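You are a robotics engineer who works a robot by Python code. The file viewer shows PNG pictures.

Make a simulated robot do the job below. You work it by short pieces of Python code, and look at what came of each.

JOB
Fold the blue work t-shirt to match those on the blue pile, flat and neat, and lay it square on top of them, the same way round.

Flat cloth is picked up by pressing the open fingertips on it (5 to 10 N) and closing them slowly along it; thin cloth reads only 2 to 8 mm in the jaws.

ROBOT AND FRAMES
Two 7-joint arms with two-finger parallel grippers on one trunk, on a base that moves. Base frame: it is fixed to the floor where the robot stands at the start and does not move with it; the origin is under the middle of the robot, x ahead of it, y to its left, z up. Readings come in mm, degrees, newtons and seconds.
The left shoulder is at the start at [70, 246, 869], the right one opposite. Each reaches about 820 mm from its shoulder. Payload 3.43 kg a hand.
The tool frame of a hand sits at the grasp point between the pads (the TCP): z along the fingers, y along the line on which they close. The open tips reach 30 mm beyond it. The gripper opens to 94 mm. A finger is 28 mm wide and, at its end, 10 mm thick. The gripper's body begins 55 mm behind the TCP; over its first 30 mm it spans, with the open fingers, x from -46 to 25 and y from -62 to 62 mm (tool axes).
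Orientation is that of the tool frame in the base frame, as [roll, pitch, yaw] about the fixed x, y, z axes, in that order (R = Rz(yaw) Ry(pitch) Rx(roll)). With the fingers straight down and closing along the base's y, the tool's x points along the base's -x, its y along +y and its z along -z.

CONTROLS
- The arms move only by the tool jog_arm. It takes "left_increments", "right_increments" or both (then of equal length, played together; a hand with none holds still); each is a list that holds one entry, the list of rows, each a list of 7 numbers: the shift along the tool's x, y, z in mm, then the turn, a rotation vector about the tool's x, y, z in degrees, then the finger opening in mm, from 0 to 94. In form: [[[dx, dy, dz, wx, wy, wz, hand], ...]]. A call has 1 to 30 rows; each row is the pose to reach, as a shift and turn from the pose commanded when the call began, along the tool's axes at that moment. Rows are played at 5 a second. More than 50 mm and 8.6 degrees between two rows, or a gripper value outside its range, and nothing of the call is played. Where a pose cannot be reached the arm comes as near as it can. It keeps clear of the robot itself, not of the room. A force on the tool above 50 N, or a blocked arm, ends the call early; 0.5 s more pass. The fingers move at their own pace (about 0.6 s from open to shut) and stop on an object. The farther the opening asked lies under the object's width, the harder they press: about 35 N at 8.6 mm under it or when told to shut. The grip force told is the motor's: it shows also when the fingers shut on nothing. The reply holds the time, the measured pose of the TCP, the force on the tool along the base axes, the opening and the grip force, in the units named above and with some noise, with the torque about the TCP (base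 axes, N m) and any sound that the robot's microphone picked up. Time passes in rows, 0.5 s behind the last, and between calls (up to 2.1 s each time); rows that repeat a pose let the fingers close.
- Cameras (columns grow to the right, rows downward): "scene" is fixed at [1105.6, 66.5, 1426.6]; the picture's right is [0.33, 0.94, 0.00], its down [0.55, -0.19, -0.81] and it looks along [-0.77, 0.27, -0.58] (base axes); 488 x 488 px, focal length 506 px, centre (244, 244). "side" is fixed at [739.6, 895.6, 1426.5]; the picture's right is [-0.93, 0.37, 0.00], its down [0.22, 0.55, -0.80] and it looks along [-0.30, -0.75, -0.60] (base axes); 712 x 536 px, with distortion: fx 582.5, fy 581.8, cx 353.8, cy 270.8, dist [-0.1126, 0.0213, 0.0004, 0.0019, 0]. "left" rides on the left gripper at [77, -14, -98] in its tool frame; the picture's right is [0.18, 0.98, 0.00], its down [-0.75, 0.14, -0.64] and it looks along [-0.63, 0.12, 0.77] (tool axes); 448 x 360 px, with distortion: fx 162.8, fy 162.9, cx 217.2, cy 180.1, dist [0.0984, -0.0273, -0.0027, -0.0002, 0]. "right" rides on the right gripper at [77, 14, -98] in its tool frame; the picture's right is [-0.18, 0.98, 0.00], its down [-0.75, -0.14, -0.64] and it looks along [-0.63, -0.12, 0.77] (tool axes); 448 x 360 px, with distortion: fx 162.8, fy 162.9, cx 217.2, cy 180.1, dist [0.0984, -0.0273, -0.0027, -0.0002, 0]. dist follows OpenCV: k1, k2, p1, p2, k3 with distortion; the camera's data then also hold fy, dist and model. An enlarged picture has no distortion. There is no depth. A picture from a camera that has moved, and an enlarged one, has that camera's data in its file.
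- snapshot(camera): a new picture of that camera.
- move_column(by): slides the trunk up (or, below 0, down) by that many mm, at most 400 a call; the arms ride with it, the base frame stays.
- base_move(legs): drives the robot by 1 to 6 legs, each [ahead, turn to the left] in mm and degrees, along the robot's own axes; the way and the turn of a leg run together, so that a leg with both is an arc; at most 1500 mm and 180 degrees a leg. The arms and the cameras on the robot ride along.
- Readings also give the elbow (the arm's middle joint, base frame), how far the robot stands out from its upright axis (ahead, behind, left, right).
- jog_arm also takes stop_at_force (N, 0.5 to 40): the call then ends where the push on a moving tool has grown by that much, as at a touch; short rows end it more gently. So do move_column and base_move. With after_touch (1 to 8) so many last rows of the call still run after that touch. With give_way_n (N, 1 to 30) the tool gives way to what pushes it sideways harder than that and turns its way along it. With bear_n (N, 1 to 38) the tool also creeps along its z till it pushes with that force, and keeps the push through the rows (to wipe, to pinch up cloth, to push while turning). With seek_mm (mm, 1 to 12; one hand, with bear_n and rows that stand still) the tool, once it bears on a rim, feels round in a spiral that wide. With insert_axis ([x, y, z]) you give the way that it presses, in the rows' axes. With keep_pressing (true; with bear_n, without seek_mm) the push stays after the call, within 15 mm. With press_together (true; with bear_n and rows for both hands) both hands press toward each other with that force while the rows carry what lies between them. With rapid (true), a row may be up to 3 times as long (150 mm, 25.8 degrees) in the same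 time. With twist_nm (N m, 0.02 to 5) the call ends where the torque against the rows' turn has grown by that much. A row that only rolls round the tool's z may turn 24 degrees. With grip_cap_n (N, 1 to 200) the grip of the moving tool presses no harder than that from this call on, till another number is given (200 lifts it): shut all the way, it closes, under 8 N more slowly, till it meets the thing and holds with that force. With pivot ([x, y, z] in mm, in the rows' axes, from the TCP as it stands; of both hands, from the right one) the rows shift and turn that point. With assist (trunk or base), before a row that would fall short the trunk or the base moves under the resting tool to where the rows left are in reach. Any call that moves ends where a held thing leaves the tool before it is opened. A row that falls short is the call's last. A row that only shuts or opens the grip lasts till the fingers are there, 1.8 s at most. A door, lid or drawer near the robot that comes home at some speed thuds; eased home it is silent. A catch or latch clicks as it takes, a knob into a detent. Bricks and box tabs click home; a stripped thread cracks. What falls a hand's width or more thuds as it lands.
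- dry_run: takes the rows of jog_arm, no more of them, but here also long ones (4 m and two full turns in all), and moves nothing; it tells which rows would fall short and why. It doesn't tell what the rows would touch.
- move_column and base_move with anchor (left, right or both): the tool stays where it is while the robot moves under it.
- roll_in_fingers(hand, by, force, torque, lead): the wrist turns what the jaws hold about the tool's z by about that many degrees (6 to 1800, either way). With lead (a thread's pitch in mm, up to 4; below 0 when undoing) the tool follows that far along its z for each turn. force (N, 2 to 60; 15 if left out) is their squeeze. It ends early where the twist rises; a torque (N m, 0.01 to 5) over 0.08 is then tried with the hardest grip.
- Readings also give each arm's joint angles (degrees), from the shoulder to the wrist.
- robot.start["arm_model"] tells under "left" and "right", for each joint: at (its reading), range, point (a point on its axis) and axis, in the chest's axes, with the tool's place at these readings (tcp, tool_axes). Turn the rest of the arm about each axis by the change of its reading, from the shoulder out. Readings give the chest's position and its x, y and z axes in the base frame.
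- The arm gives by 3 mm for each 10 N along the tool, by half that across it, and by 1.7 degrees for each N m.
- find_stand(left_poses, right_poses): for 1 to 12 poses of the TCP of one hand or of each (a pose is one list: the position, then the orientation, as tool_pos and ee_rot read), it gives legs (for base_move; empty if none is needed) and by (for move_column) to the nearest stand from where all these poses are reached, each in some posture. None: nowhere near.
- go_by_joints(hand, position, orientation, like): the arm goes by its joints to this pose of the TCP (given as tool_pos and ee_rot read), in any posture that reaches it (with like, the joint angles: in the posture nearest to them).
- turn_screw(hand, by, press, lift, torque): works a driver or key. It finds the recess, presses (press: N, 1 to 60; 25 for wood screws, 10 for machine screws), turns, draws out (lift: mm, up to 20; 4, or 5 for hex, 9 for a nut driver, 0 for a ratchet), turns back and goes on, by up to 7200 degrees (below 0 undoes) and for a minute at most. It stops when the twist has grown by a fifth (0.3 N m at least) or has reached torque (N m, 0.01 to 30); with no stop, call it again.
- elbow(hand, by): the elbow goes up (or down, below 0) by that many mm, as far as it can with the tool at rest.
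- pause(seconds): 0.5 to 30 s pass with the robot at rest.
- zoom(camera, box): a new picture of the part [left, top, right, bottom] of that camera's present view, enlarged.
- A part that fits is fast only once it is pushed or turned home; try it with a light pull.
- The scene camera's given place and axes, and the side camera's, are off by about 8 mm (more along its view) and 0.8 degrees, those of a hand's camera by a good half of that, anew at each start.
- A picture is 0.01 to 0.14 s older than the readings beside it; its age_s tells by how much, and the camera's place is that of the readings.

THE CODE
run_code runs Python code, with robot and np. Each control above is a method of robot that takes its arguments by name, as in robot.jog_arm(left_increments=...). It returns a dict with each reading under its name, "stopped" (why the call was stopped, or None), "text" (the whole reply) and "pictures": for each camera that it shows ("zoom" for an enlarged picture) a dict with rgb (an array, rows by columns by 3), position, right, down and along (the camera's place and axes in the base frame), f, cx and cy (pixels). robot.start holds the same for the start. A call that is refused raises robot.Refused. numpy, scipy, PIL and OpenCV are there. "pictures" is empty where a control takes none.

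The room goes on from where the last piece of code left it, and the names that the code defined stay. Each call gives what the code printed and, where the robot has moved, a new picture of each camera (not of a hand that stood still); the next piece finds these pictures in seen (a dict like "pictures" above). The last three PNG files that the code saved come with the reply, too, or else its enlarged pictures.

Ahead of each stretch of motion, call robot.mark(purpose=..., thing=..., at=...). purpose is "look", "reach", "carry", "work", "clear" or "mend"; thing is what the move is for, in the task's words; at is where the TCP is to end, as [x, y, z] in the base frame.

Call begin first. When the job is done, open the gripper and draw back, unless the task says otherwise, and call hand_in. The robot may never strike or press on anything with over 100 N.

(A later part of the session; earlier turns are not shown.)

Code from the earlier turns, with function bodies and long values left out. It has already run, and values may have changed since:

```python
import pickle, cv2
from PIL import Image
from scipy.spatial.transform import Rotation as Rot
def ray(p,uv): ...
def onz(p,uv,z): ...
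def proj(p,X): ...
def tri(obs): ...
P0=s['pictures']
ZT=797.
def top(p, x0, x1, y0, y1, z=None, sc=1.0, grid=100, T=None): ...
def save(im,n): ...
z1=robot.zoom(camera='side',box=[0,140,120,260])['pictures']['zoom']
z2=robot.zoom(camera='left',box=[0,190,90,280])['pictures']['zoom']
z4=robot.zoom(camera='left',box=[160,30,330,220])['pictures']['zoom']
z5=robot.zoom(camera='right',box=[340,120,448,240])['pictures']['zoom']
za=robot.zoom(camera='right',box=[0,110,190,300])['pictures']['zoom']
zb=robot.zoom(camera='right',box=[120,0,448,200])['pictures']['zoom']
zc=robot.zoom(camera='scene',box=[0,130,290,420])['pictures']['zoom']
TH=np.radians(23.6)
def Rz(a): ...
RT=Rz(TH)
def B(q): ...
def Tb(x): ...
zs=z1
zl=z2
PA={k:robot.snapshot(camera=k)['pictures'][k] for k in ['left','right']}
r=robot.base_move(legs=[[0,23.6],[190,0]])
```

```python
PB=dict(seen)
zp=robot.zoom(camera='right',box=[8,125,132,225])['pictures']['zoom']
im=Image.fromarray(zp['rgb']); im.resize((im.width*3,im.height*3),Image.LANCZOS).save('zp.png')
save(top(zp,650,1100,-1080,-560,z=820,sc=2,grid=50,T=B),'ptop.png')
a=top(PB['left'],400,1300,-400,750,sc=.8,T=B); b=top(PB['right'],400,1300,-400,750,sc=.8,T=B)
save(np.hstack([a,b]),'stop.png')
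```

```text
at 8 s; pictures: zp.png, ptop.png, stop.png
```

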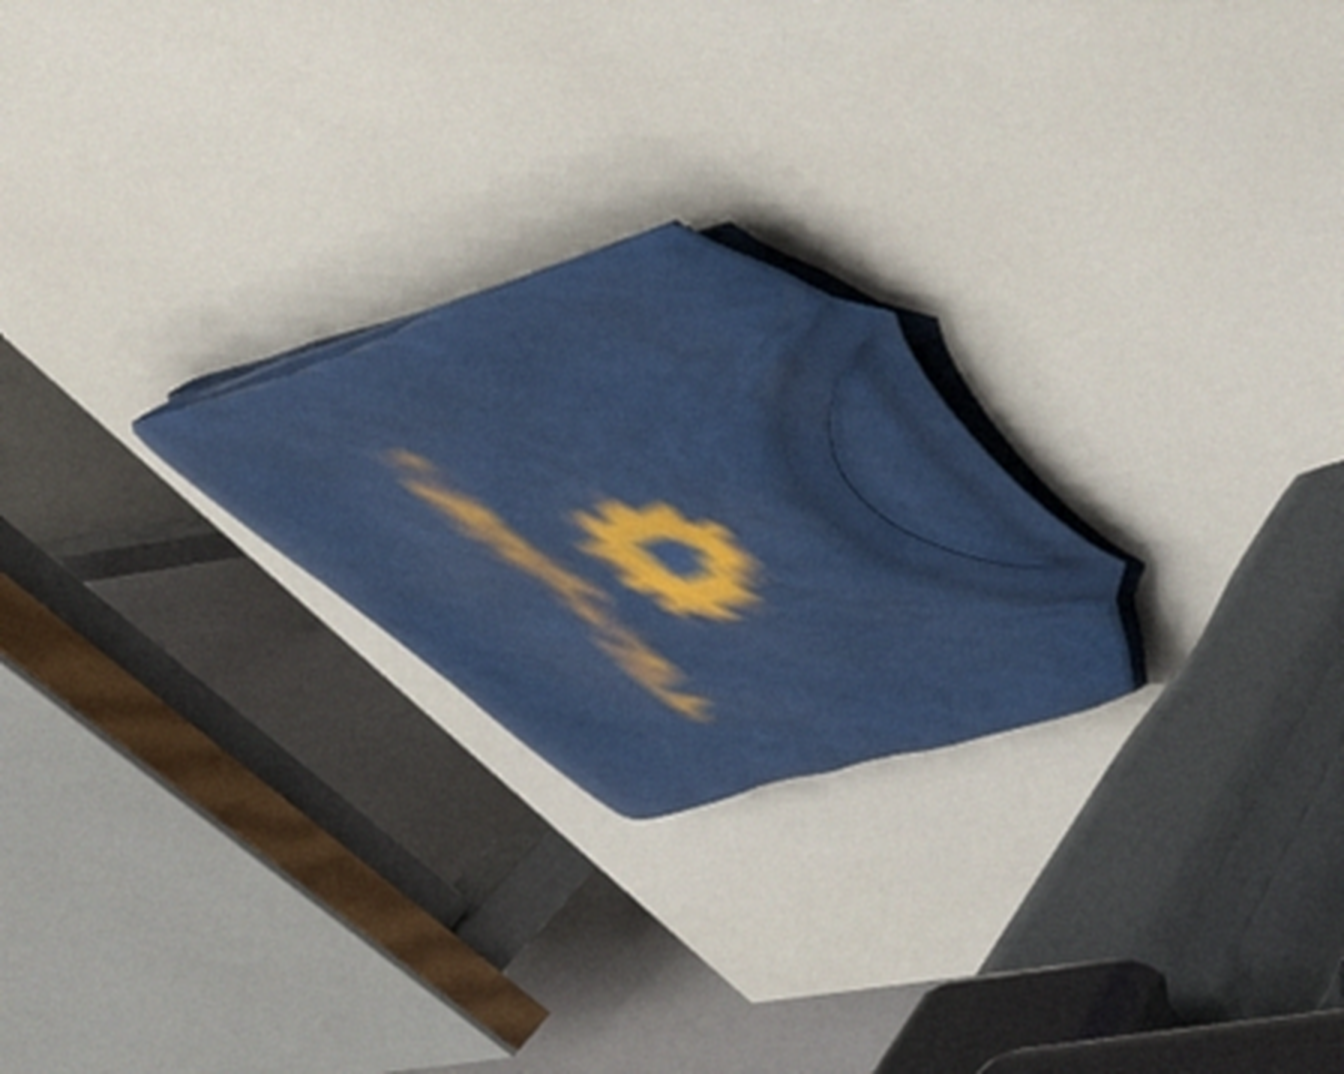

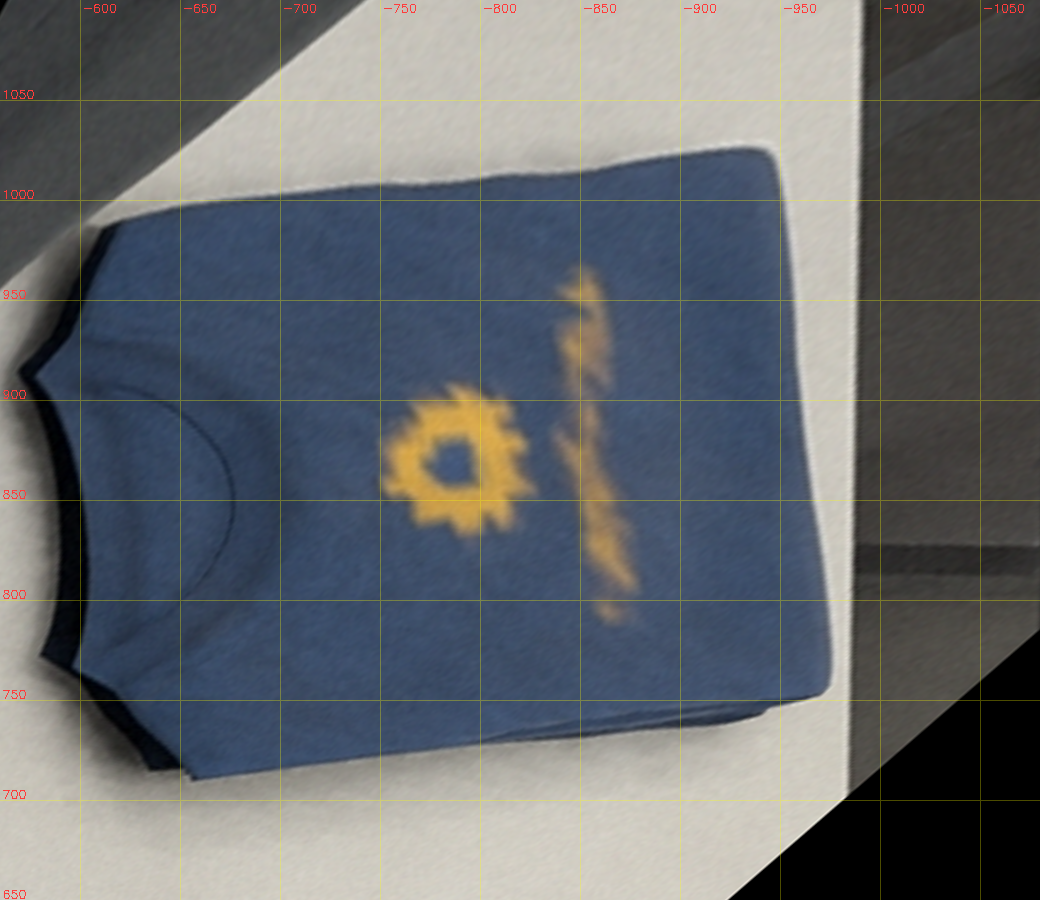

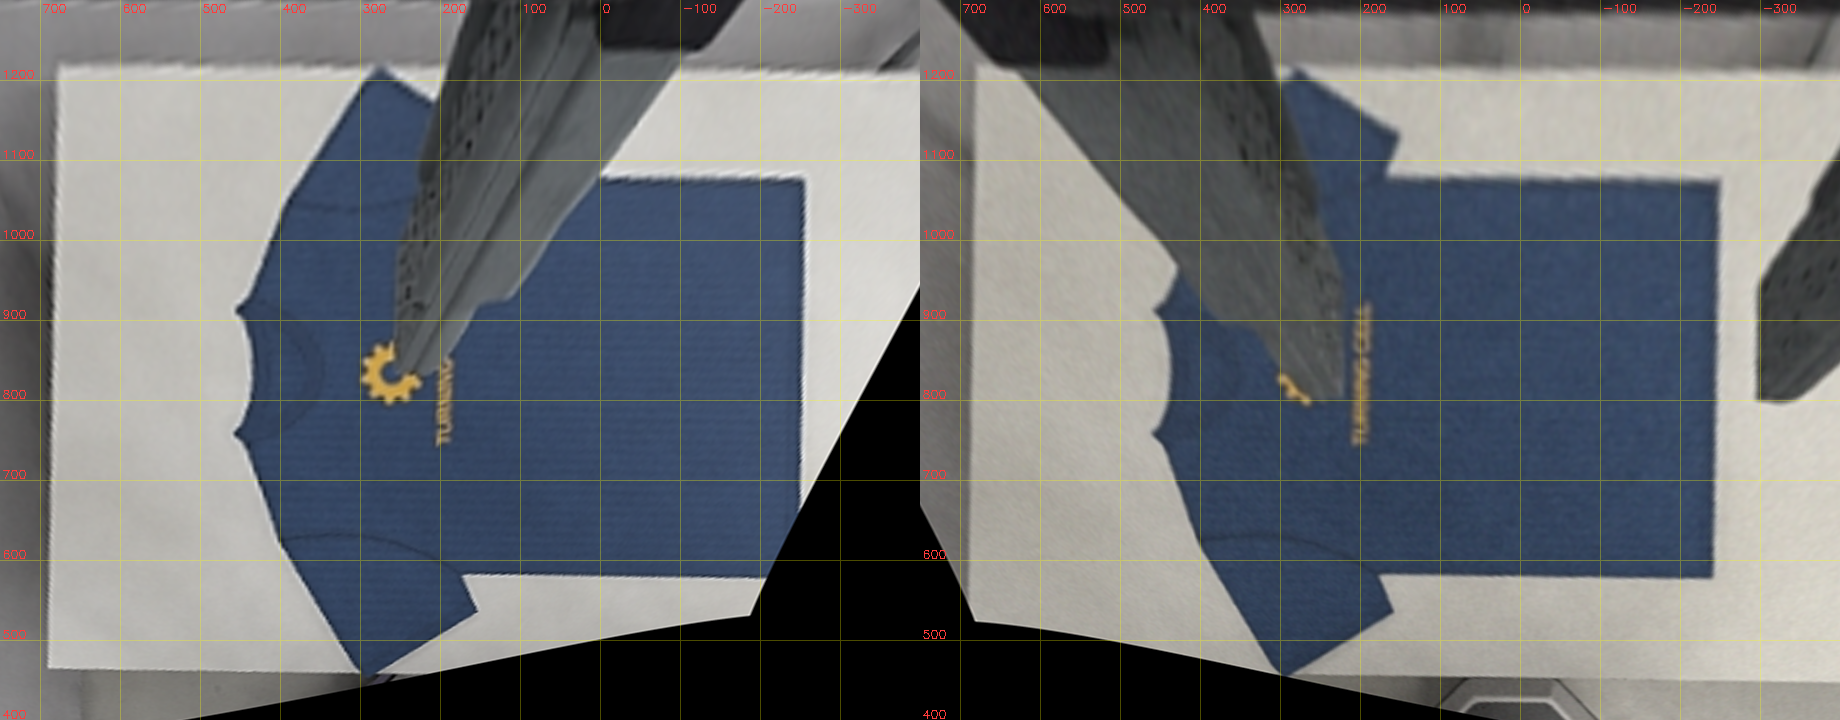

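```python
from scipy.optimize import least_squares
from scipy.ndimage import map_coordinates, gaussian_filter
V=dict(hn=(579,-241),hf=(1074,-252),af=(1079,168),cf=(1133,152),tf=(1215,278),sf=(1045,392),nf=(935,436),nn=(735,438),sn=(622,400),tn=(452,292),cn=(536,155),an=(582,173),
       T1=(465,688),T2=(1215,678),T3=(1205,-1015),T4=(452,-1008))
segs=[('hn','hf'),('hf','af'),('cf','tf'),('tf','sf'),('sf','nf'),('nn','sn'),('sn','tn'),('tn','cn'),('an','hn'),('T1','T2'),('T2','T3'),('T3','T4'),('T4','T1')]
zooms=[]
for cam,boxes in dict(left=[[0,0,230,200],[120,0,320,210]],right=[[140,0,360,200],[0,60,170,240]],scene=[[60,200,350,488],[240,170,488,420]],side=[[0,120,400,420],[250,270,712,536]]).items():
    for b in boxes: zooms.append((cam,1,robot.zoom(camera=cam,box=b)['pictures']['zoom']))
views=[(k,0,P0[k]) for k in P0]+[(k,0,PA[k]) for k in PA]+[(k,1,PB[k]) for k in ['left','right']]+zooms+[('left',0,z4),('right',0,z5),('right',0,zb),('left',0,z2),('side',0,z1),('right',1,zp)]
CAL={k:np.zeros(6) for k in ['left','right','scene','side']}
def cor(p,cam,c=None):
    c=CAL[cam] if c is None else c
    M=np.stack([p['right'],p['down'],p['along']],1); U_,_,V_=np.linalg.svd(M); M=U_@V_
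    M2=M@Rot.from_rotvec(np.radians(c[3:])).as_matrix()
    q=dict(p); q['position']=p['position']+M@c[:3]; q['right'],q['down'],q['along']=M2.T
    return q
def edgepts(p,a,b,shirt):
    rgb=p['rgb'].astype(float); g=gaussian_filter(rgb[...,0],.6)
    a=np.array(a,float);b=np.array(b,float);L=np.linalg.norm(b-a);d=(b-a)/L;n=np.array([d[1],-d[0]])
    cen=np.array([830,100]) 
    out=[]
    for t in np.arange(22,L-22,12 if shirt else 30):
        m=a+d*t; nn=n if shirt else (n if (m-cen)@n>0 else -n)
        ss=np.arange(-24,24.1,.5)
        Q=B(np.c_[m+ss[:,None]*nn,np.full(len(ss),ZT)]); uv=proj(p,Q)
        if uv.min()<2 or uv[:,0].max()>g.shape[1]-3 or uv[:,1].max()>g.shape[0]-3: continue
        pr=map_coordinates(g,[uv[:,1],uv[:,0]],order=1); col=np.stack([map_coordinates(rgb[...,i],[uv[:,1],uv[:,0]],order=1) for i in range(3)],1)
        i0,i1=col[:8].mean(0),col[-8:].mean(0)
        if shirt:
            if i0[0]>i1[0]: i0,i1=i1,i0
            if not(i0[2]>i0[0]*1.35 and i0[2]>i0[1]*1.15 and i0[1]>i0[0] and i1.min()>140): continue
        else:
            if not(i0.min()>150 and i0[0]-i1[0]>30): continue
        gr=np.abs(np.gradient(pr)); k=np.argmax(gr)
        if k<8 or k>len(ss)-9: continue
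        w=np.clip(gr-.5*gr[k],0,None); w[np.abs(np.arange(len(ss))-k)>12]=0
        out.append((uv*w[:,None]).sum(0)/w.sum())
    return np.array(out)
obs=[]
for vi,(cam,st,p) in enumerate(views):
    for si,(a,b) in enumerate(segs):
        e=edgepts(p,V[a],V[b],a[0]!='T')
        if len(e)>=3: obs.append((vi,si,e))
print(len(obs))
cams=list(CAL)
def unpack(x): return x[0],{c:x[1+6*i:7+6*i] for i,c in enumerate(cams)},x[25:].reshape(-1,2)
def res(x,det=False):
    z,C,Ls=unpack(x); out=[]
    pc=[cor(p,cam,C[cam]) for cam,st,p in views]
    for vi,si,e in obs:
        a,b=np.array(V[segs[si][0]],float),np.array(V[segs[si][1]],float); L=np.linalg.norm(b-a); d=(b-a)/L;n=np.array([d[1],-d[0]])
        q=Tb(onz(pc[vi],e,z+(2 if segs[si][0][0]!='T' else 0)))[:,:2]; t=(q-a)@d/L
        rr=(q-a)@n-(Ls[si,0]*(1-t)+Ls[si,1]*t)
        sg=1.5+np.linalg.norm(B(np.c_[q,np.full(len(q),z)])-pc[vi]['position'],axis=1)/pc[vi]['f']*.5
        out.append(rr/sg/np.sqrt(len(e)/3))
        if det: print(views[vi][:2],segs[si],len(e),rr.mean().round(1),rr.std().round(1))
    for c in cams:
        k=1 if c in('scene','side') else .55
        out.append(C[c]/(np.array([5,5,9,.5,.5,.5])*k))
    out.append(Ls.ravel()/30)
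    return np.concatenate(out)
x0=np.r_[797,np.zeros(24+2*len(segs))]
sol=least_squares(res,x0,loss='soft_l1')
z,C,Ls=unpack(sol.x); print(z,sol.cost); np.set_printoptions(precision=2)
for c in C: print(c,C[c])
for sg,l in zip(segs,Ls):
    a,b=np.array(V[sg[0]],float),np.array(V[sg[1]],float); d=(b-a)/np.linalg.norm(b-a);n=np.array([d[1],-d[0]]); print(sg,a+n*l[0],b+n*l[1])
rr=res(sol.x); print(np.percentile(np.abs(rr),[50,90,99]))
save(np.zeros((8,8,3),np.uint8),'n.png')
```

```text
152
799.2233720116375 42.75970902008134
left [ 1.24 -1.17 -2.06 -0.24  0.2   0.19]
right [-0.03  1.17  0.3   0.11  0.19  0.21]
scene [ -0.48  -1.52 -10.56   0.23   0.52   0.1 ]
side [7.17 4.49 6.36 0.27 0.48 0.39]
('hn', 'hf') [ 579.11 -236.19] [1074.15 -245.17]
('hf', 'af') [1071.45 -251.97] [1077.14  168.02]
('cf', 'tf') [1130.65  153.53] [1212.76  279.46]
('tf', 'sf') [1219.51  284.72] [1048.45  397.15]
('sf', 'nf') [1047.11  397.28] [936.98 440.94]
('nn', 'sn') [732.77 444.64] [620.08 405.71]
('sn', 'tn') [619.22 404.37] [446.65 300.43]
('tn', 'cn') [453.82 293.12] [537.19 155.73]
('an', 'hn') [582.31 173.  ] [ 575.69 -240.98]
('T1', 'T2') [465.1  695.32] [1215.07  683.12]
('T2', 'T3') [1219.76  677.97] [ 1197.54 -1014.96]
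('T3', 'T4') [ 1205.02 -1013.  ] [ 452.08 -998.97]
('T4', 'T1') [  436.96 -1007.88] [464.94 688.  ]
[0.07 0.19 0.68]
at 8 s; pictures: n.png
```

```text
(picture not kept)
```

```python
for c in C: CAL[c]=C[c].copy()
ZT=799.5
RT_old=RT.copy()
lines={}
TH=np.radians(22.72); RT=Rz(TH)
for sg,l in zip(segs,Ls):
    a,b=np.array(V[sg[0]],float),np.array(V[sg[1]],float); d=(b-a)/np.linalg.norm(b-a);n=np.array([d[1],-d[0]])
    e=[Tb(RT_old@np.r_[q,0])[:2] for q in (a+n*l[0],b+n*l[1])]; lines[sg]=e; print(sg,e[0].round(1),e[1].round(1))
cs,cl,cr=cor(z1,'side'),cor(z2,'left'),cor(zp,'right')
F={'neck near':[(cs,(302,385)),(cl,(55,93)),(cr,(893/3,311/3))],
'neck far':[(cl,(205,177)),(cr,(1124/3,563/3))],
'sh near':[(cs,(377,288)),(cr,(678/3,221/3))],
'sh far':[(cl,(225,221)),(cr,(1133/3,689/3))],
'fold near':[(cs,(68,115)),(cr,(135/3,426/3))],
'low neck near':[(cs,(285,438)),(cl,(88,86)),(cr,(936/3,317/3))],
'low neck far':[(cl,(226,167)),(cr,(1143/3,563/3))],
'low sh near':[(cs,(366,335)),(cr,(729/3,222/3))]}
for k,v in F.items():
    X,e=tri(v); print(k,Tb(X).round(1),e)
a=top(cor(PA['left'],'left'),650,1100,-1080,-560,z=825,sc=1.5,grid=50,T=B)
b=top(cr,650,1100,-1080,-560,z=825,sc=1.5,grid=50,T=B)
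c=top(cs,650,1100,-1080,-560,z=825,sc=1.5,grid=50,T=B)
d=top(cl,650,1100,-1080,-560,z=825,sc=1.5,grid=50,T=B)
save(np.vstack([np.hstack([a,b]),np.hstack([c,d])]),'ptop.png')
```

```text
('hn', 'hf') [ 582.7 -227.3] [1077.8 -228.6]
('hf', 'af') [1075.2 -235.5] [1074.4  184.5]
('cf', 'tf') [1128.2  170.9] [1208.3  298.1]
('tf', 'sf') [1215.   303.4] [1042.2  413.2]
('sf', 'nf') [1040.9  413.3] [930.1 455.3]
('nn', 'sn') [725.9 455.8] [613.8 415.2]
('sn', 'tn') [612.9 413.8] [442.  307.3]
('tn', 'cn') [449.3 300.1] [534.7 164. ]
('an', 'hn') [579.6 181.9] [ 579.3 -232.1]
('T1', 'T2') [454.4 702.4] [1204.4  701.7]
('T2', 'T3') [1209.2  696.6] [1213.  -996.4]
('T3', 'T4') [1220.4 -994.4] [ 467.4 -991.9]
('T4', 'T1') [  452.4 -1001.1] [454.3 695.1]
neck near [ 771.8 -573.4  823.6] [array([-2.2,  0.5]), array([-2.4,  0.3]), array([ 1. , -0.5])]
neck far [ 918.5 -556.1  822.4] [array([-0.5, -0.4]), array([0.3, 0.3])]
sh near [ 713.8 -624.6  831.9] [array([-2.7, -1.7]), array([ 0.6, -1. ])]
sh far [ 986.1 -587.8  832.2] [array([0.2, 0.2]), array([-0.1, -0.2])]
fold near [ 756.9 -916.8  839.5] [array([-3.8, -2.9]), array([ 1. , -1.5])]
low neck near [ 786.7 -575.3  802.4] [array([-4.9, -2.5]), array([-1.1, -0.4]), array([ 1.3, -1.2])]
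low neck far [ 936.7 -569.4  797.2] [array([-0.2, -0.2]), array([0.1, 0.1])]
low sh near [ 725.7 -625.1  810.7] [array([-3.3, -2. ]), array([ 0.7, -1.2])]
at 8 s; pictures: ptop.png
```

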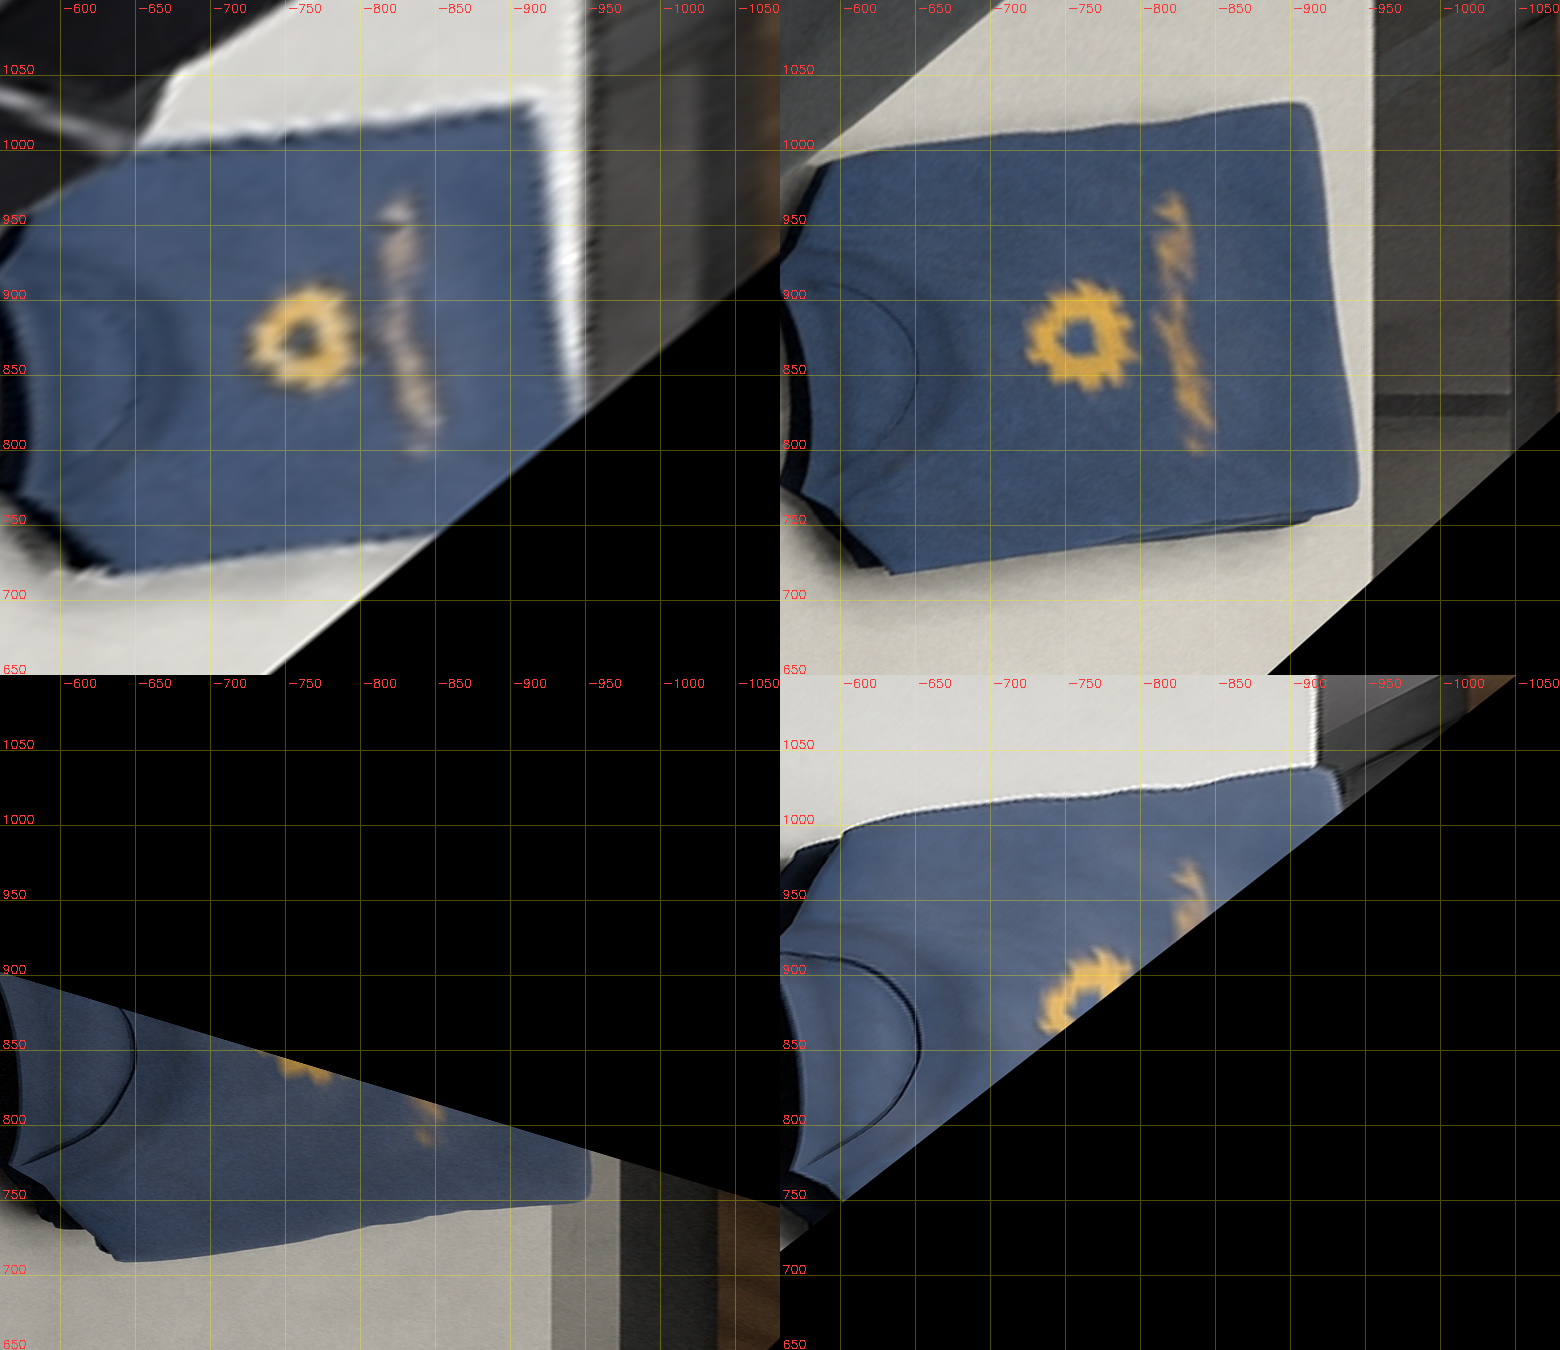

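```python
np.set_printoptions(precision=1)
last=r
def Rm(e): return Rot.from_euler('xyz',e,degrees=True).as_matrix()
def ori(yaw,tu=0,tv=0):
    # table-frame tool axes: yaw 0 = tool x toward the robot (-u); tu/tv lean the fingertips toward +u/+v
    R0=np.array([[-1,0,0],[0,1,0],[0,0,-1.]])
    return Rot.from_rotvec(np.radians([tv,-tu,0])).as_matrix()@Rz(np.radians(yaw))@R0
def cur(h): return Tb(last[h+'_tool_pos']), RT.T@Rm(last[h+'_ee_rot'])
def tip(h): p,R=cur(h); return p+30*R[:,2]
def fromtip(t,R): return np.array(t,float)-30*R[:,2]
def rows(h,poses,base=None):
    p0,R0=cur(h) if base is None else base
    return [[[*map(float,R0.T@(np.array(p)-p0)),*map(float,np.degrees(Rot.from_matrix(R0.T@R).as_rotvec())),float(g)] for p,R,g in poses]]
def slerp(Ra,Rb,t): return Ra@Rot.from_rotvec(Rot.from_matrix(Ra.T@Rb).as_rotvec()*t).as_matrix()
def ease(n,a=.25):
    t=np.arange(1,n+1)/n; vm=1/(1-a)
    return np.where(t<a,vm*t*t/(2*a),np.where(t>1-a,1-vm*(1-t)**2/(2*a),vm*(t-a/2)))
def show(r):
    for h in ['left','right']:
        print(h,'tip',tip(h).round(1),'F',Tb(r[h+'_ft_force']).round(1),'gap',r[h+'_finger_gap'],'grip',r[h+'_gripper_force'],'q',r[h+'_joint angles'],'elbow',Tb(r[h+'_elbow']).round(0))
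    print('t',r['time_s'],'stopped',r['stopped'],'chest',Tb(r['chest position']).round(0),r['robot x, y, heading'][2]-np.degrees(TH))
    extra=[l for l in r['text'].split('\n') if not l.startswith(('left_','right_','time_s','trunk','robot x','stands','chest'))]
    if extra: print('\n'.join(extra))
def jog(L=None,R=None,quiet=False,**k):
    global last
    a={}
    if L is not None: a['left_increments']=rows('left',L)
    if R is not None: a['right_increments']=rows('right',R)
    last=robot.jog_arm(**a,**k)
    if not quiet: show(last)
    return last
def dry(L=None,R=None):
    a={}
    if L is not None: a['left_increments']=rows('left',L)
    if R is not None: a['right_increments']=rows('right',R)
    print(robot.dry_run(**a)['text'])
UL=687; VL=418; VR=-208
path=[(UL,40,0),(UL,0,0),(620,250,0),(560,505,0),(870,260,0),(607,18,45),(550,80,45)]
L=[(fromtip((u,VL,ZT+h),ori(-90,t)),ori(-90,t),60) for u,h,t in path]
R=[(fromtip((u,VR,ZT+h),ori(90,t)),ori(90,t),60) for u,h,t in path]
print(ori(-90)[:,0],ori(90)[:,0],cur('left'),cur('right'))
dry(L,R)
```

```text
[-0.  1.  0.] [-0. -1.  0.] (array([ 556.4,  459.1, 1414.9]), array([[-1., -0.,  0.],
       [-0.,  1.,  0.],
       [-0.,  0., -1.]])) (array([ 546.4,   26.6, 1395. ]), array([[-1., -0.,  0.],
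       [-0.,  1., -0.],
       [-0., -0., -1.]]))
left hand would fall short: row 5, 7 (row 5: the arm is stretched; short by 38.0 mm and 0.0 degrees; the last pose is in reach with the trunk moved by 50.0 mm; with assist the robot looks for a place from which the rows are in reach)
right hand would fall short: row 7 (row 7: joint 4 at its end (1 is at the shoulder); short by 76.0 mm and 0.0 degrees; the last pose is in reach with the trunk moved by 100.0 mm; with assist the robot looks for a place from which the rows are in reach)
at 8 s; pictures: scene, side
```

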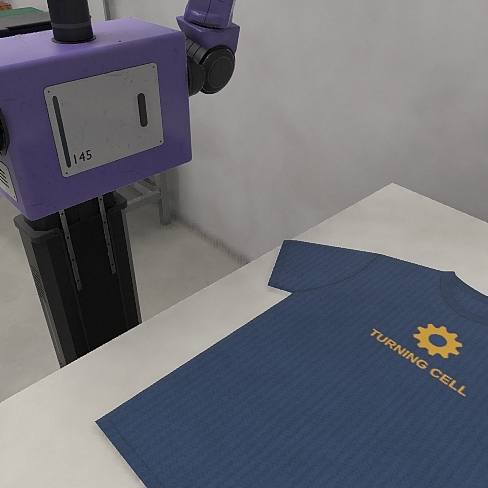

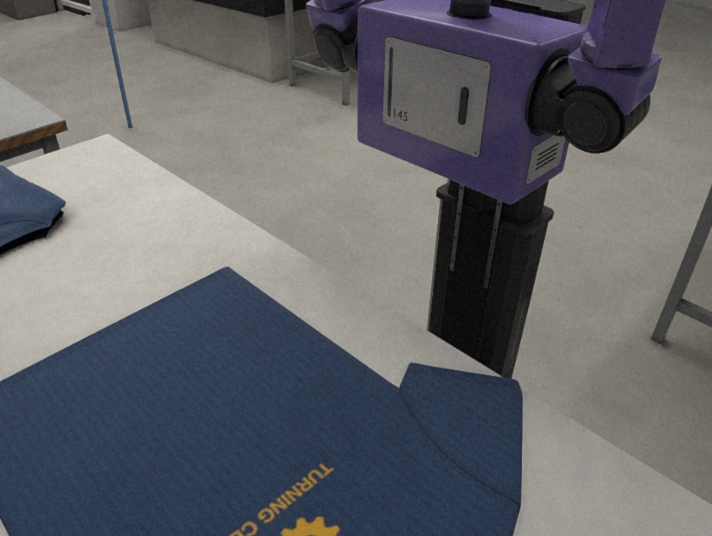

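```python
path=[(UL,40,0),(UL,0,0),(620,250,10),(580,505,20),(890,260,28),(760,130,33),(625,16,38),(603,45,35),(610,150,10)]
L=[(fromtip((u,VL,ZT+h),ori(-90,t)),ori(-90,t),60) for u,h,t in path]
R=[(fromtip((u,VR,ZT+h),ori(90,t)),ori(90,t),60) for u,h,t in path]
dry(L,R)
```

```text
left hand would fall short: row 4, 5 (row 4: the arm would meet the robot's body; short by 152.0 mm and 7.0 degrees; another posture of the arm reaches the last pose; with assist the robot looks for a place from which the rows are in reach)
at 8 s; pictures: scene, side
```

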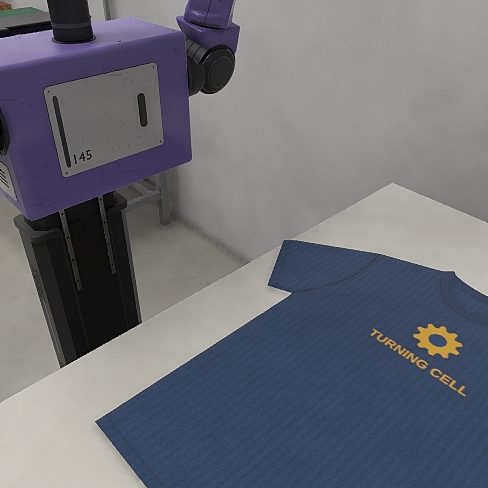

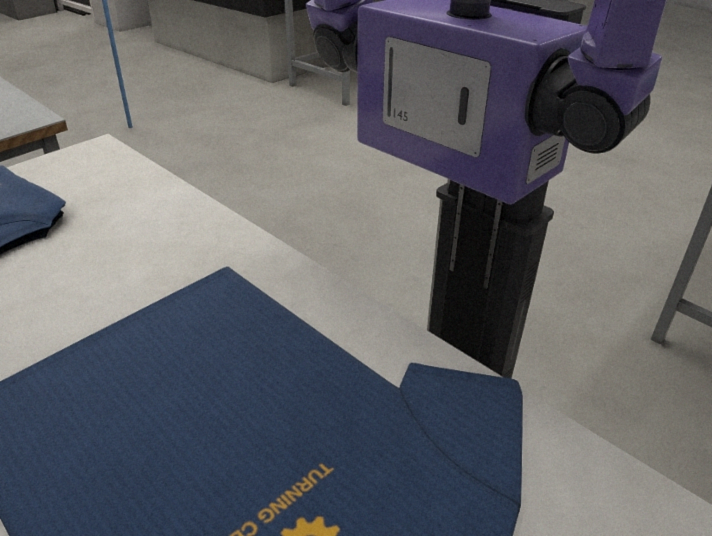

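```python
def mk(path,vl=None,vr=None,g=60):
    vl=VL if vl is None else vl; vr=VR if vr is None else vr
    L=[(fromtip((u,vl,ZT+h),ori(-90,t)),ori(-90,t),g) for u,h,t in path]
    R=[(fromtip((u,vr,ZT+h),ori(90,t)),ori(90,t),g) for u,h,t in path]
    return L,R
for tp in [(580,505,0),(580,505,10),(620,505,0),(620,505,10),(620,505,20),(660,505,10)]:
    path=[(UL,40,0),(UL,0,0),(650,250,tp[2]/2),tp,(740,390,tp[2]/2+8),(890,260,25),(760,130,30),(625,16,38),(603,45,35),(610,150,10)]
    print(tp,end=' '); dry(*mk(path))
```

```text
(580, 505, 0) every row is in reach
(580, 505, 10) left hand would fall short: row 8, 9, 10 (row 8: the arm would meet the robot's body; short by 140.0 mm and 7.0 degrees; another posture of the arm reaches the last pose; with assist the robot looks for a place from which the rows are in reach)
(620, 505, 0) every row is in reach
(620, 505, 10) every row is in reach
(620, 505, 20) left hand would fall short: row 8, 9, 10 (row 8: the arm would meet the robot's body; short by 140.0 mm and 7.0 degrees; another posture of the arm reaches the last pose; with assist the robot looks for a place from which the rows are in reach)
(660, 505, 10) every row is in reach
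at 8 s; pictures: scene, side
```

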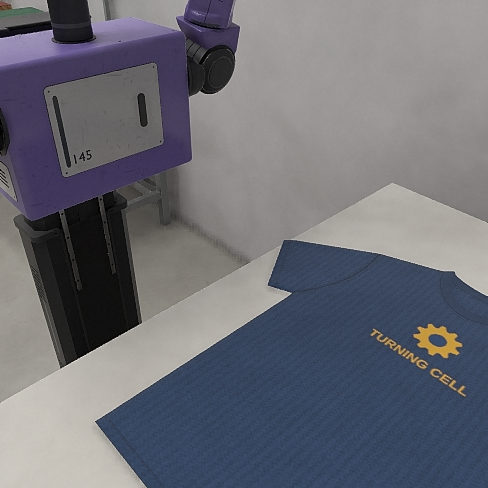

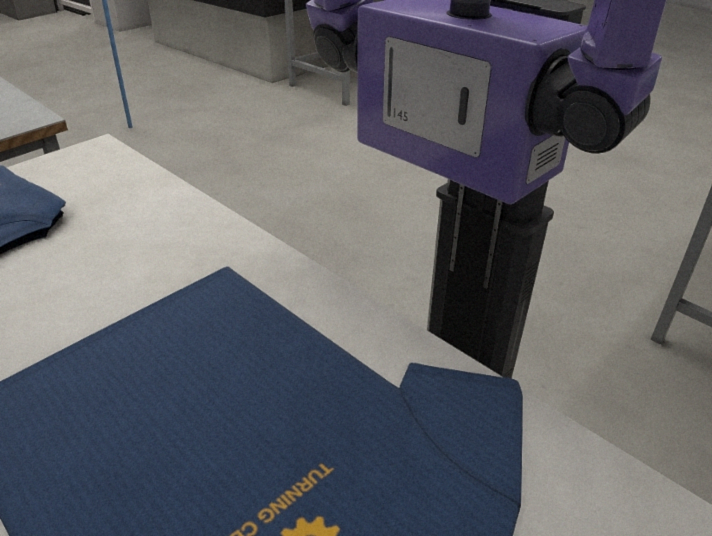

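```python
robot.mark(purpose='reach',thing='blue work t-shirt, near fold line at shoulder and hem',at=B([UL,VL,ZT+32]).tolist())
def glide(h,p1,R1,g1,n,g0=None,a=.25):
    p0,R0=cur(h); g0=last[h+'_finger_gap'] if g0 is None else g0
    return [(p0+(np.array(p1)-p0)*t,slerp(R0,R1,t),min(94,g0+(g1-g0)*t)) for t in ease(n,a)]
L=glide('left',(UL,VL,ZT+30+28),ori(-90),56,17); R=glide('right',(UL,VR,ZT+30+28),ori(90),56,17)
dry(L,R)
jog(L,R)
```

```text
every row is in reach
left tip [688.2 418.6 827.1] F [-0.  -0.3  0. ] gap 57.4 grip 0.0 q [124.5, 1.1, -25.8, 93.1, 45.1, -45.3, -122.0] elbow [ 511.  270. 1291.]
right tip [ 687.9 -207.9  826.3] F [0.4 0.5 0.6] gap 57.4 grip 0.1 q [91.9, 49.8, 71.1, 102.1, -67.2, -86.5, -11.8] elbow [ 472. -445. 1147.]
t 11.6 stopped None chest [ 190.    2. 1149.] 0.5800000000000018
left joints allow a turn about the tool's z of: [120.0, -300.0]
right joints allow a turn about the tool's z of: [270.0, -160.0]
at 12 s; pictures: scene, right, left, side
```

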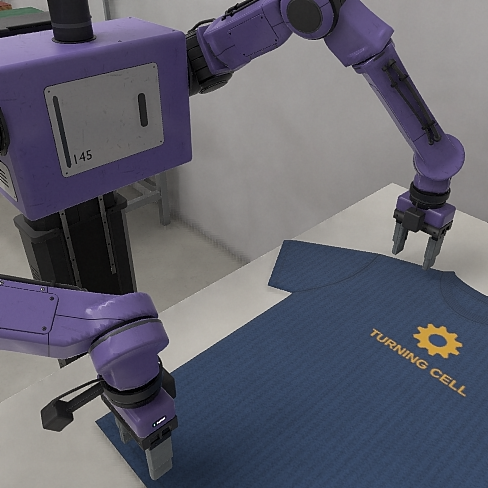

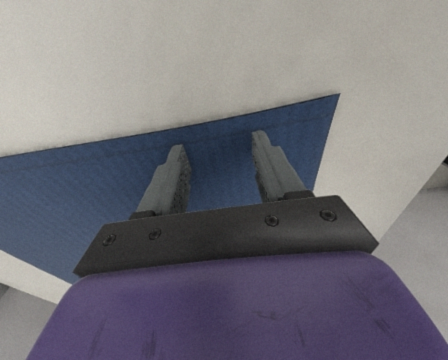

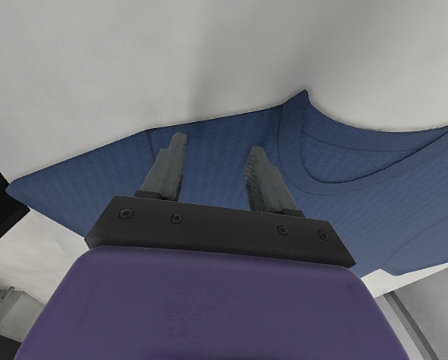

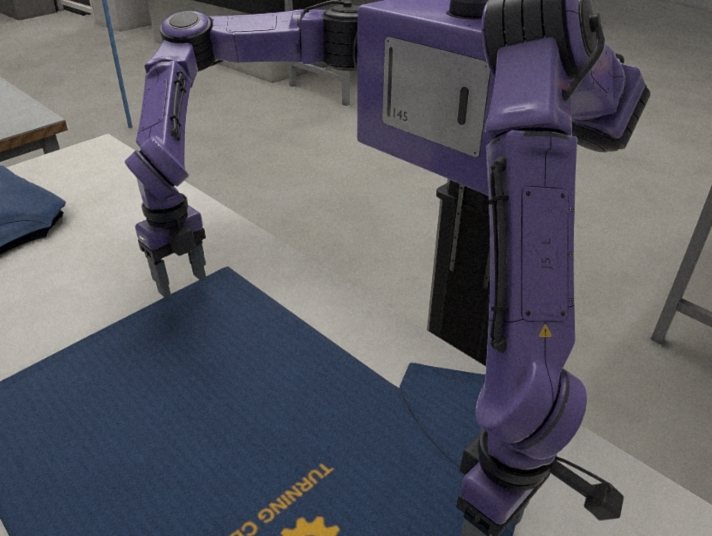

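```python
def mark_pts(im,pts,x1,y1,sc,col=(255,0,0)):
    for q in pts: cv2.circle(im,(int((y1-q[1])*sc),int((x1-q[0])*sc)),3,col,-1)
ims=[]
for h,vc in (('left',VL),('right',VR)):
    p=cor(seen[h],h); im=top(p,560,800,vc-100,vc+100,z=ZT+2,sc=3,grid=20,T=B)
    t=tip(h); mark_pts(im,[(t[0]+a,t[1]+b) for a in(-38,-28,28,38) for b in(-14,14)],800,vc+100,3)
    ims.append(im)
save(np.hstack(ims),'pre.png')
```

```text
at 12 s; pictures: pre.png
```

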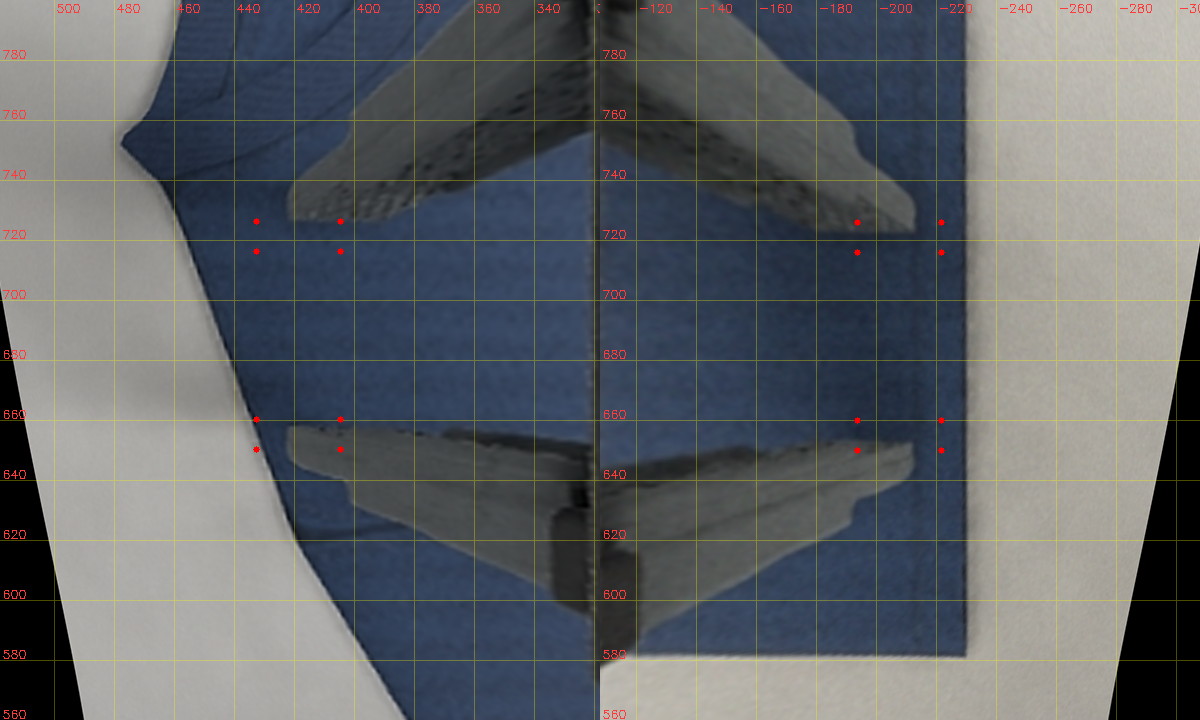

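```python
L=glide('left',(UL,VL,ZT+30+7),ori(-90),56,3,g0=56); R=glide('right',(UL,VR,ZT+30+7),ori(90),56,3,g0=56)
jog(L,R)
gs=[56]*7+list(np.linspace(56,0,15)[1:])+[0,0]
rw=[[[0,0,0,0,0,0,float(g)] for g in gs]]
last=robot.jog_arm(left_increments=rw,right_increments=rw,bear_n=7); show(last)
```

```text
left tip [687.5 417.3 806.6] F [-0.2  0.3  0.3] gap 57.4 grip 0.1 q [121.8, 2.1, -24.7, 92.0, 44.8, -42.8, -122.8] elbow [ 517.  275. 1279.]
right tip [ 687.4 -208.   806.8] F [ 0.3 -0.   0. ] gap 57.4 grip 0.1 q [90.2, 49.0, 70.1, 100.9, -69.5, -83.7, -12.7] elbow [ 475. -442. 1140.]
t 12.9 stopped None chest [ 190.    2. 1150.] 0.5800000000000018
left joints allow a turn about the tool's z of: [120.0, -300.0]
right joints allow a turn about the tool's z of: [190.0, -160.0]
left tip [687.3 417.2 803. ] F [ 0.5 -0.7  8. ] gap 4.0 grip 35.2 q [121.5, 3.2, -24.0, 91.6, 44.1, -42.2, -123.0] elbow [ 518.  280. 1277.]
right tip [ 687.3 -208.1  803.3] F [0.1 0.8 6.6] gap 4.3 grip 9.3 q [90.5, 48.7, 69.0, 100.9, -70.5, -82.3, -13.1] elbow [ 476. -441. 1141.]
t 22.9 stopped None chest [ 189.    2. 1150.] 0.5800000000000018
left joints allow a turn about the tool's z of: [120.0, -300.0]
right joints allow a turn about the tool's z of: [270.0, -160.0]
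at 23 s; pictures: scene, right, left, side
```

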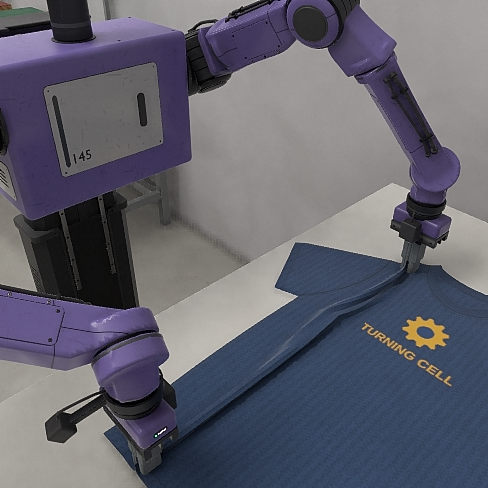

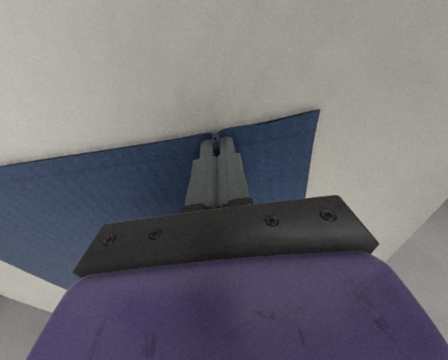

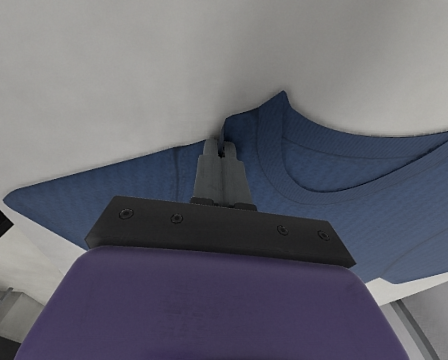

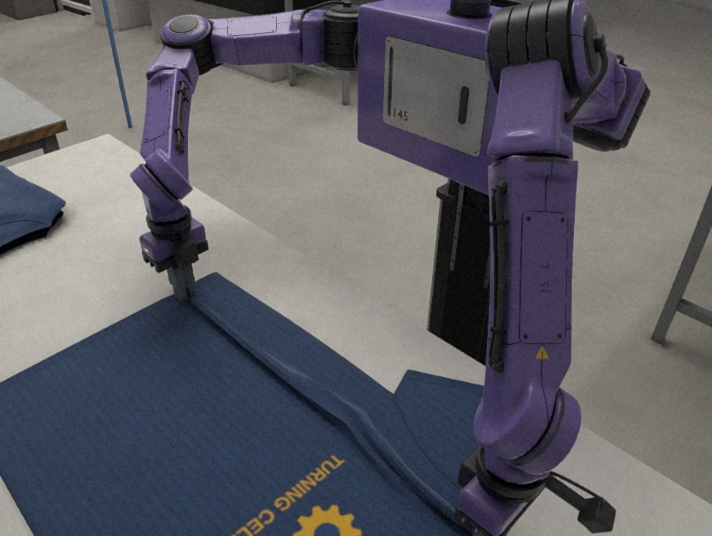

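```python
def zz(cam,box):
    return robot.zoom(camera=cam,box=box)['pictures']['zoom']
a=zz('right',[180,105,255,165]); b=zz('left',[185,100,260,160])
save(cv2.resize(np.hstack([a['rgb'],b['rgb']]),None,fx=1.8,fy=1.8,interpolation=cv2.INTER_CUBIC),'z.png')
```

```text
at 23 s; pictures: z.png
```

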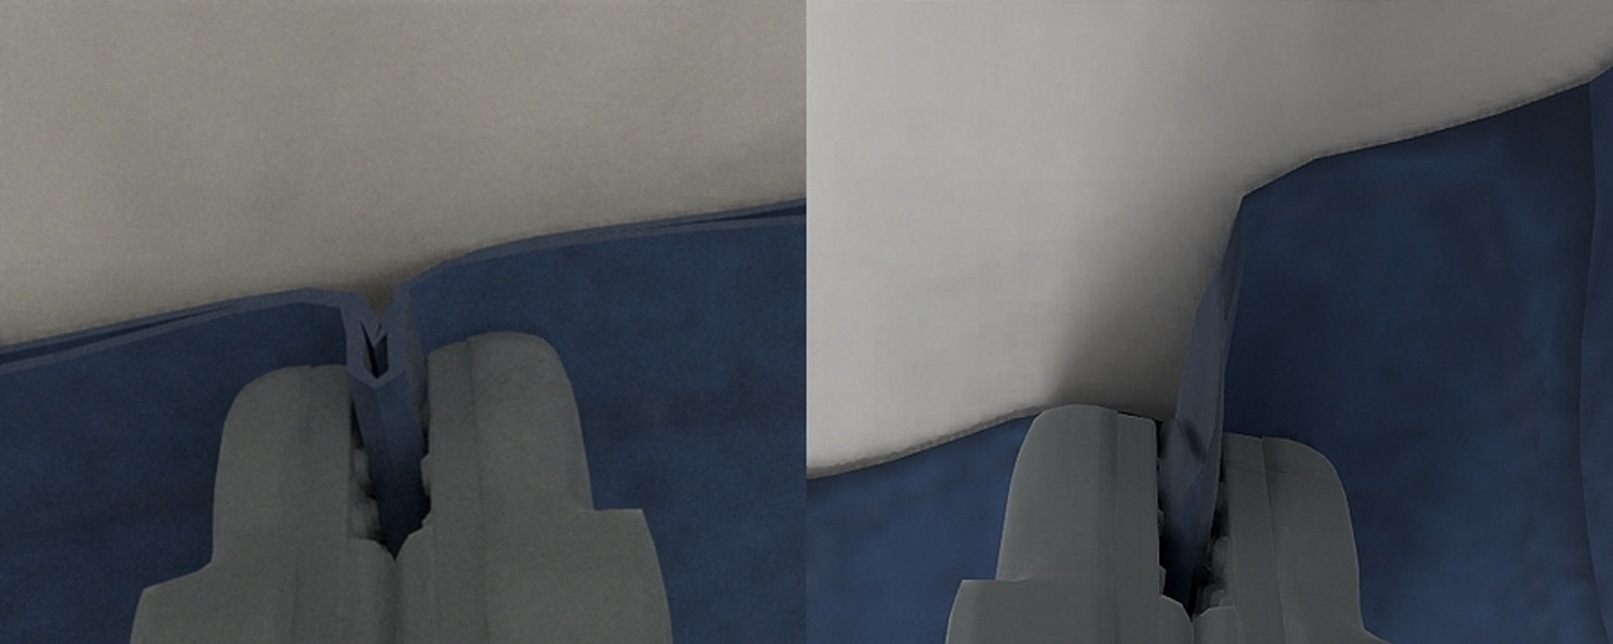

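```python
ZT=800.
robot.mark(purpose='work',thing='blue work t-shirt: lift it by the near fold line to fold the sides under',at=B([600,VL,ZT+540]).tolist())
VL2,VR2=VL+2,VR-2
def seg(a,b,n,va=None,vb=None,g=0,ea=.25):
    va=(VL2,VR2) if va is None else va; vb=(VL2,VR2) if vb is None else vb
    L=[];R=[]
    for t in ease(n,ea):
        u,h,tl=np.array(a)+(np.array(b)-np.array(a))*t; vl,vr=np.array(va)+(np.array(vb)-np.array(va))*t
        L.append((fromtip((u,vl,ZT+h),ori(-90,tl)),ori(-90,tl),g)); R.append((fromtip((u,vr,ZT+h),ori(90,tl)),ori(90,tl),g))
    return L,R
L,R=seg((UL,3,0),(670,240,0),11,va=(VL,VR))
dry(L,R); jog(L,R)
```

```text
every row is in reach
left tip [ 671.8  420.1 1036.1] F [-0.1 -1.1 -1. ] gap 4.0 grip 35.0 q [150.7, -5.2, -32.0, 96.5, 41.9, -73.2, -107.3] elbow [ 421.  240. 1389.]
right tip [ 671.7 -210.3 1036.7] F [ 0.3  1.2 -0.7] gap 4.3 grip 8.8 q [118.4, 52.7, 73.9, 105.6, -34.7, -112.4, -1.5] elbow [ 443. -455. 1235.]
t 25.5 stopped None chest [ 190.    2. 1148.] 0.5800000000000018
left joints allow a turn about the tool's z of: [140.0, -120.0]
right joints allow a turn about the tool's z of: [250.0, -210.0]
at 26 s; pictures: scene, right, left, side
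```

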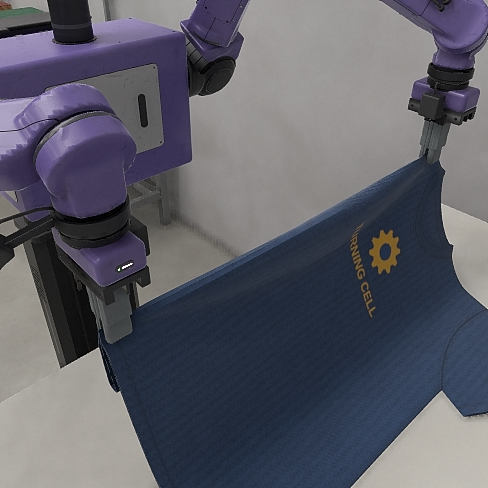

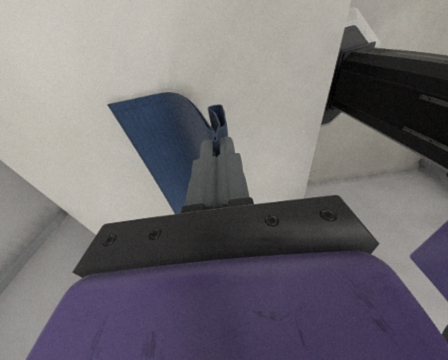

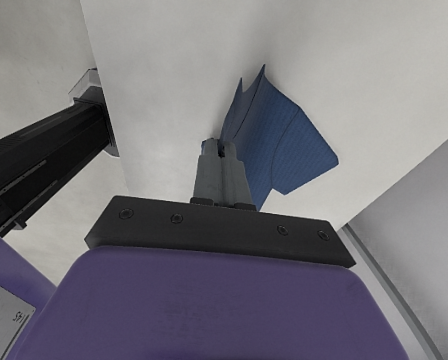

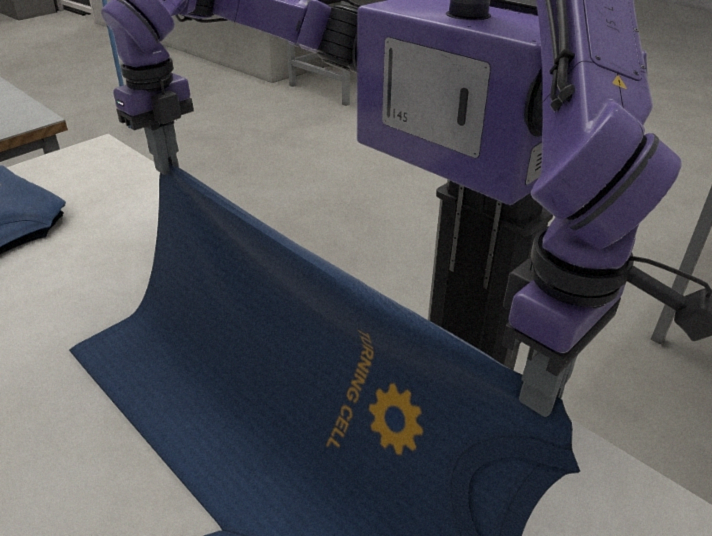

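```python
L,R=seg((670,240,0),(600,522,0),13)
# test the rest of the way too
L2,R2=mk([(740,390,8),(890,260,25),(760,130,30),(625,16,38),(603,45,35),(610,150,10)],VL2,VR2,0)
dry(L+L2,R+R2)
```

```text
right hand would fall short: row 18 (row 18: joint 4 at its end (1 is at the shoulder); short by 5.0 mm and 0.0 degrees; another posture of the arm reaches the last pose; with assist the robot looks for a place from which the rows are in reach)
at 27 s; pictures: scene, side
```

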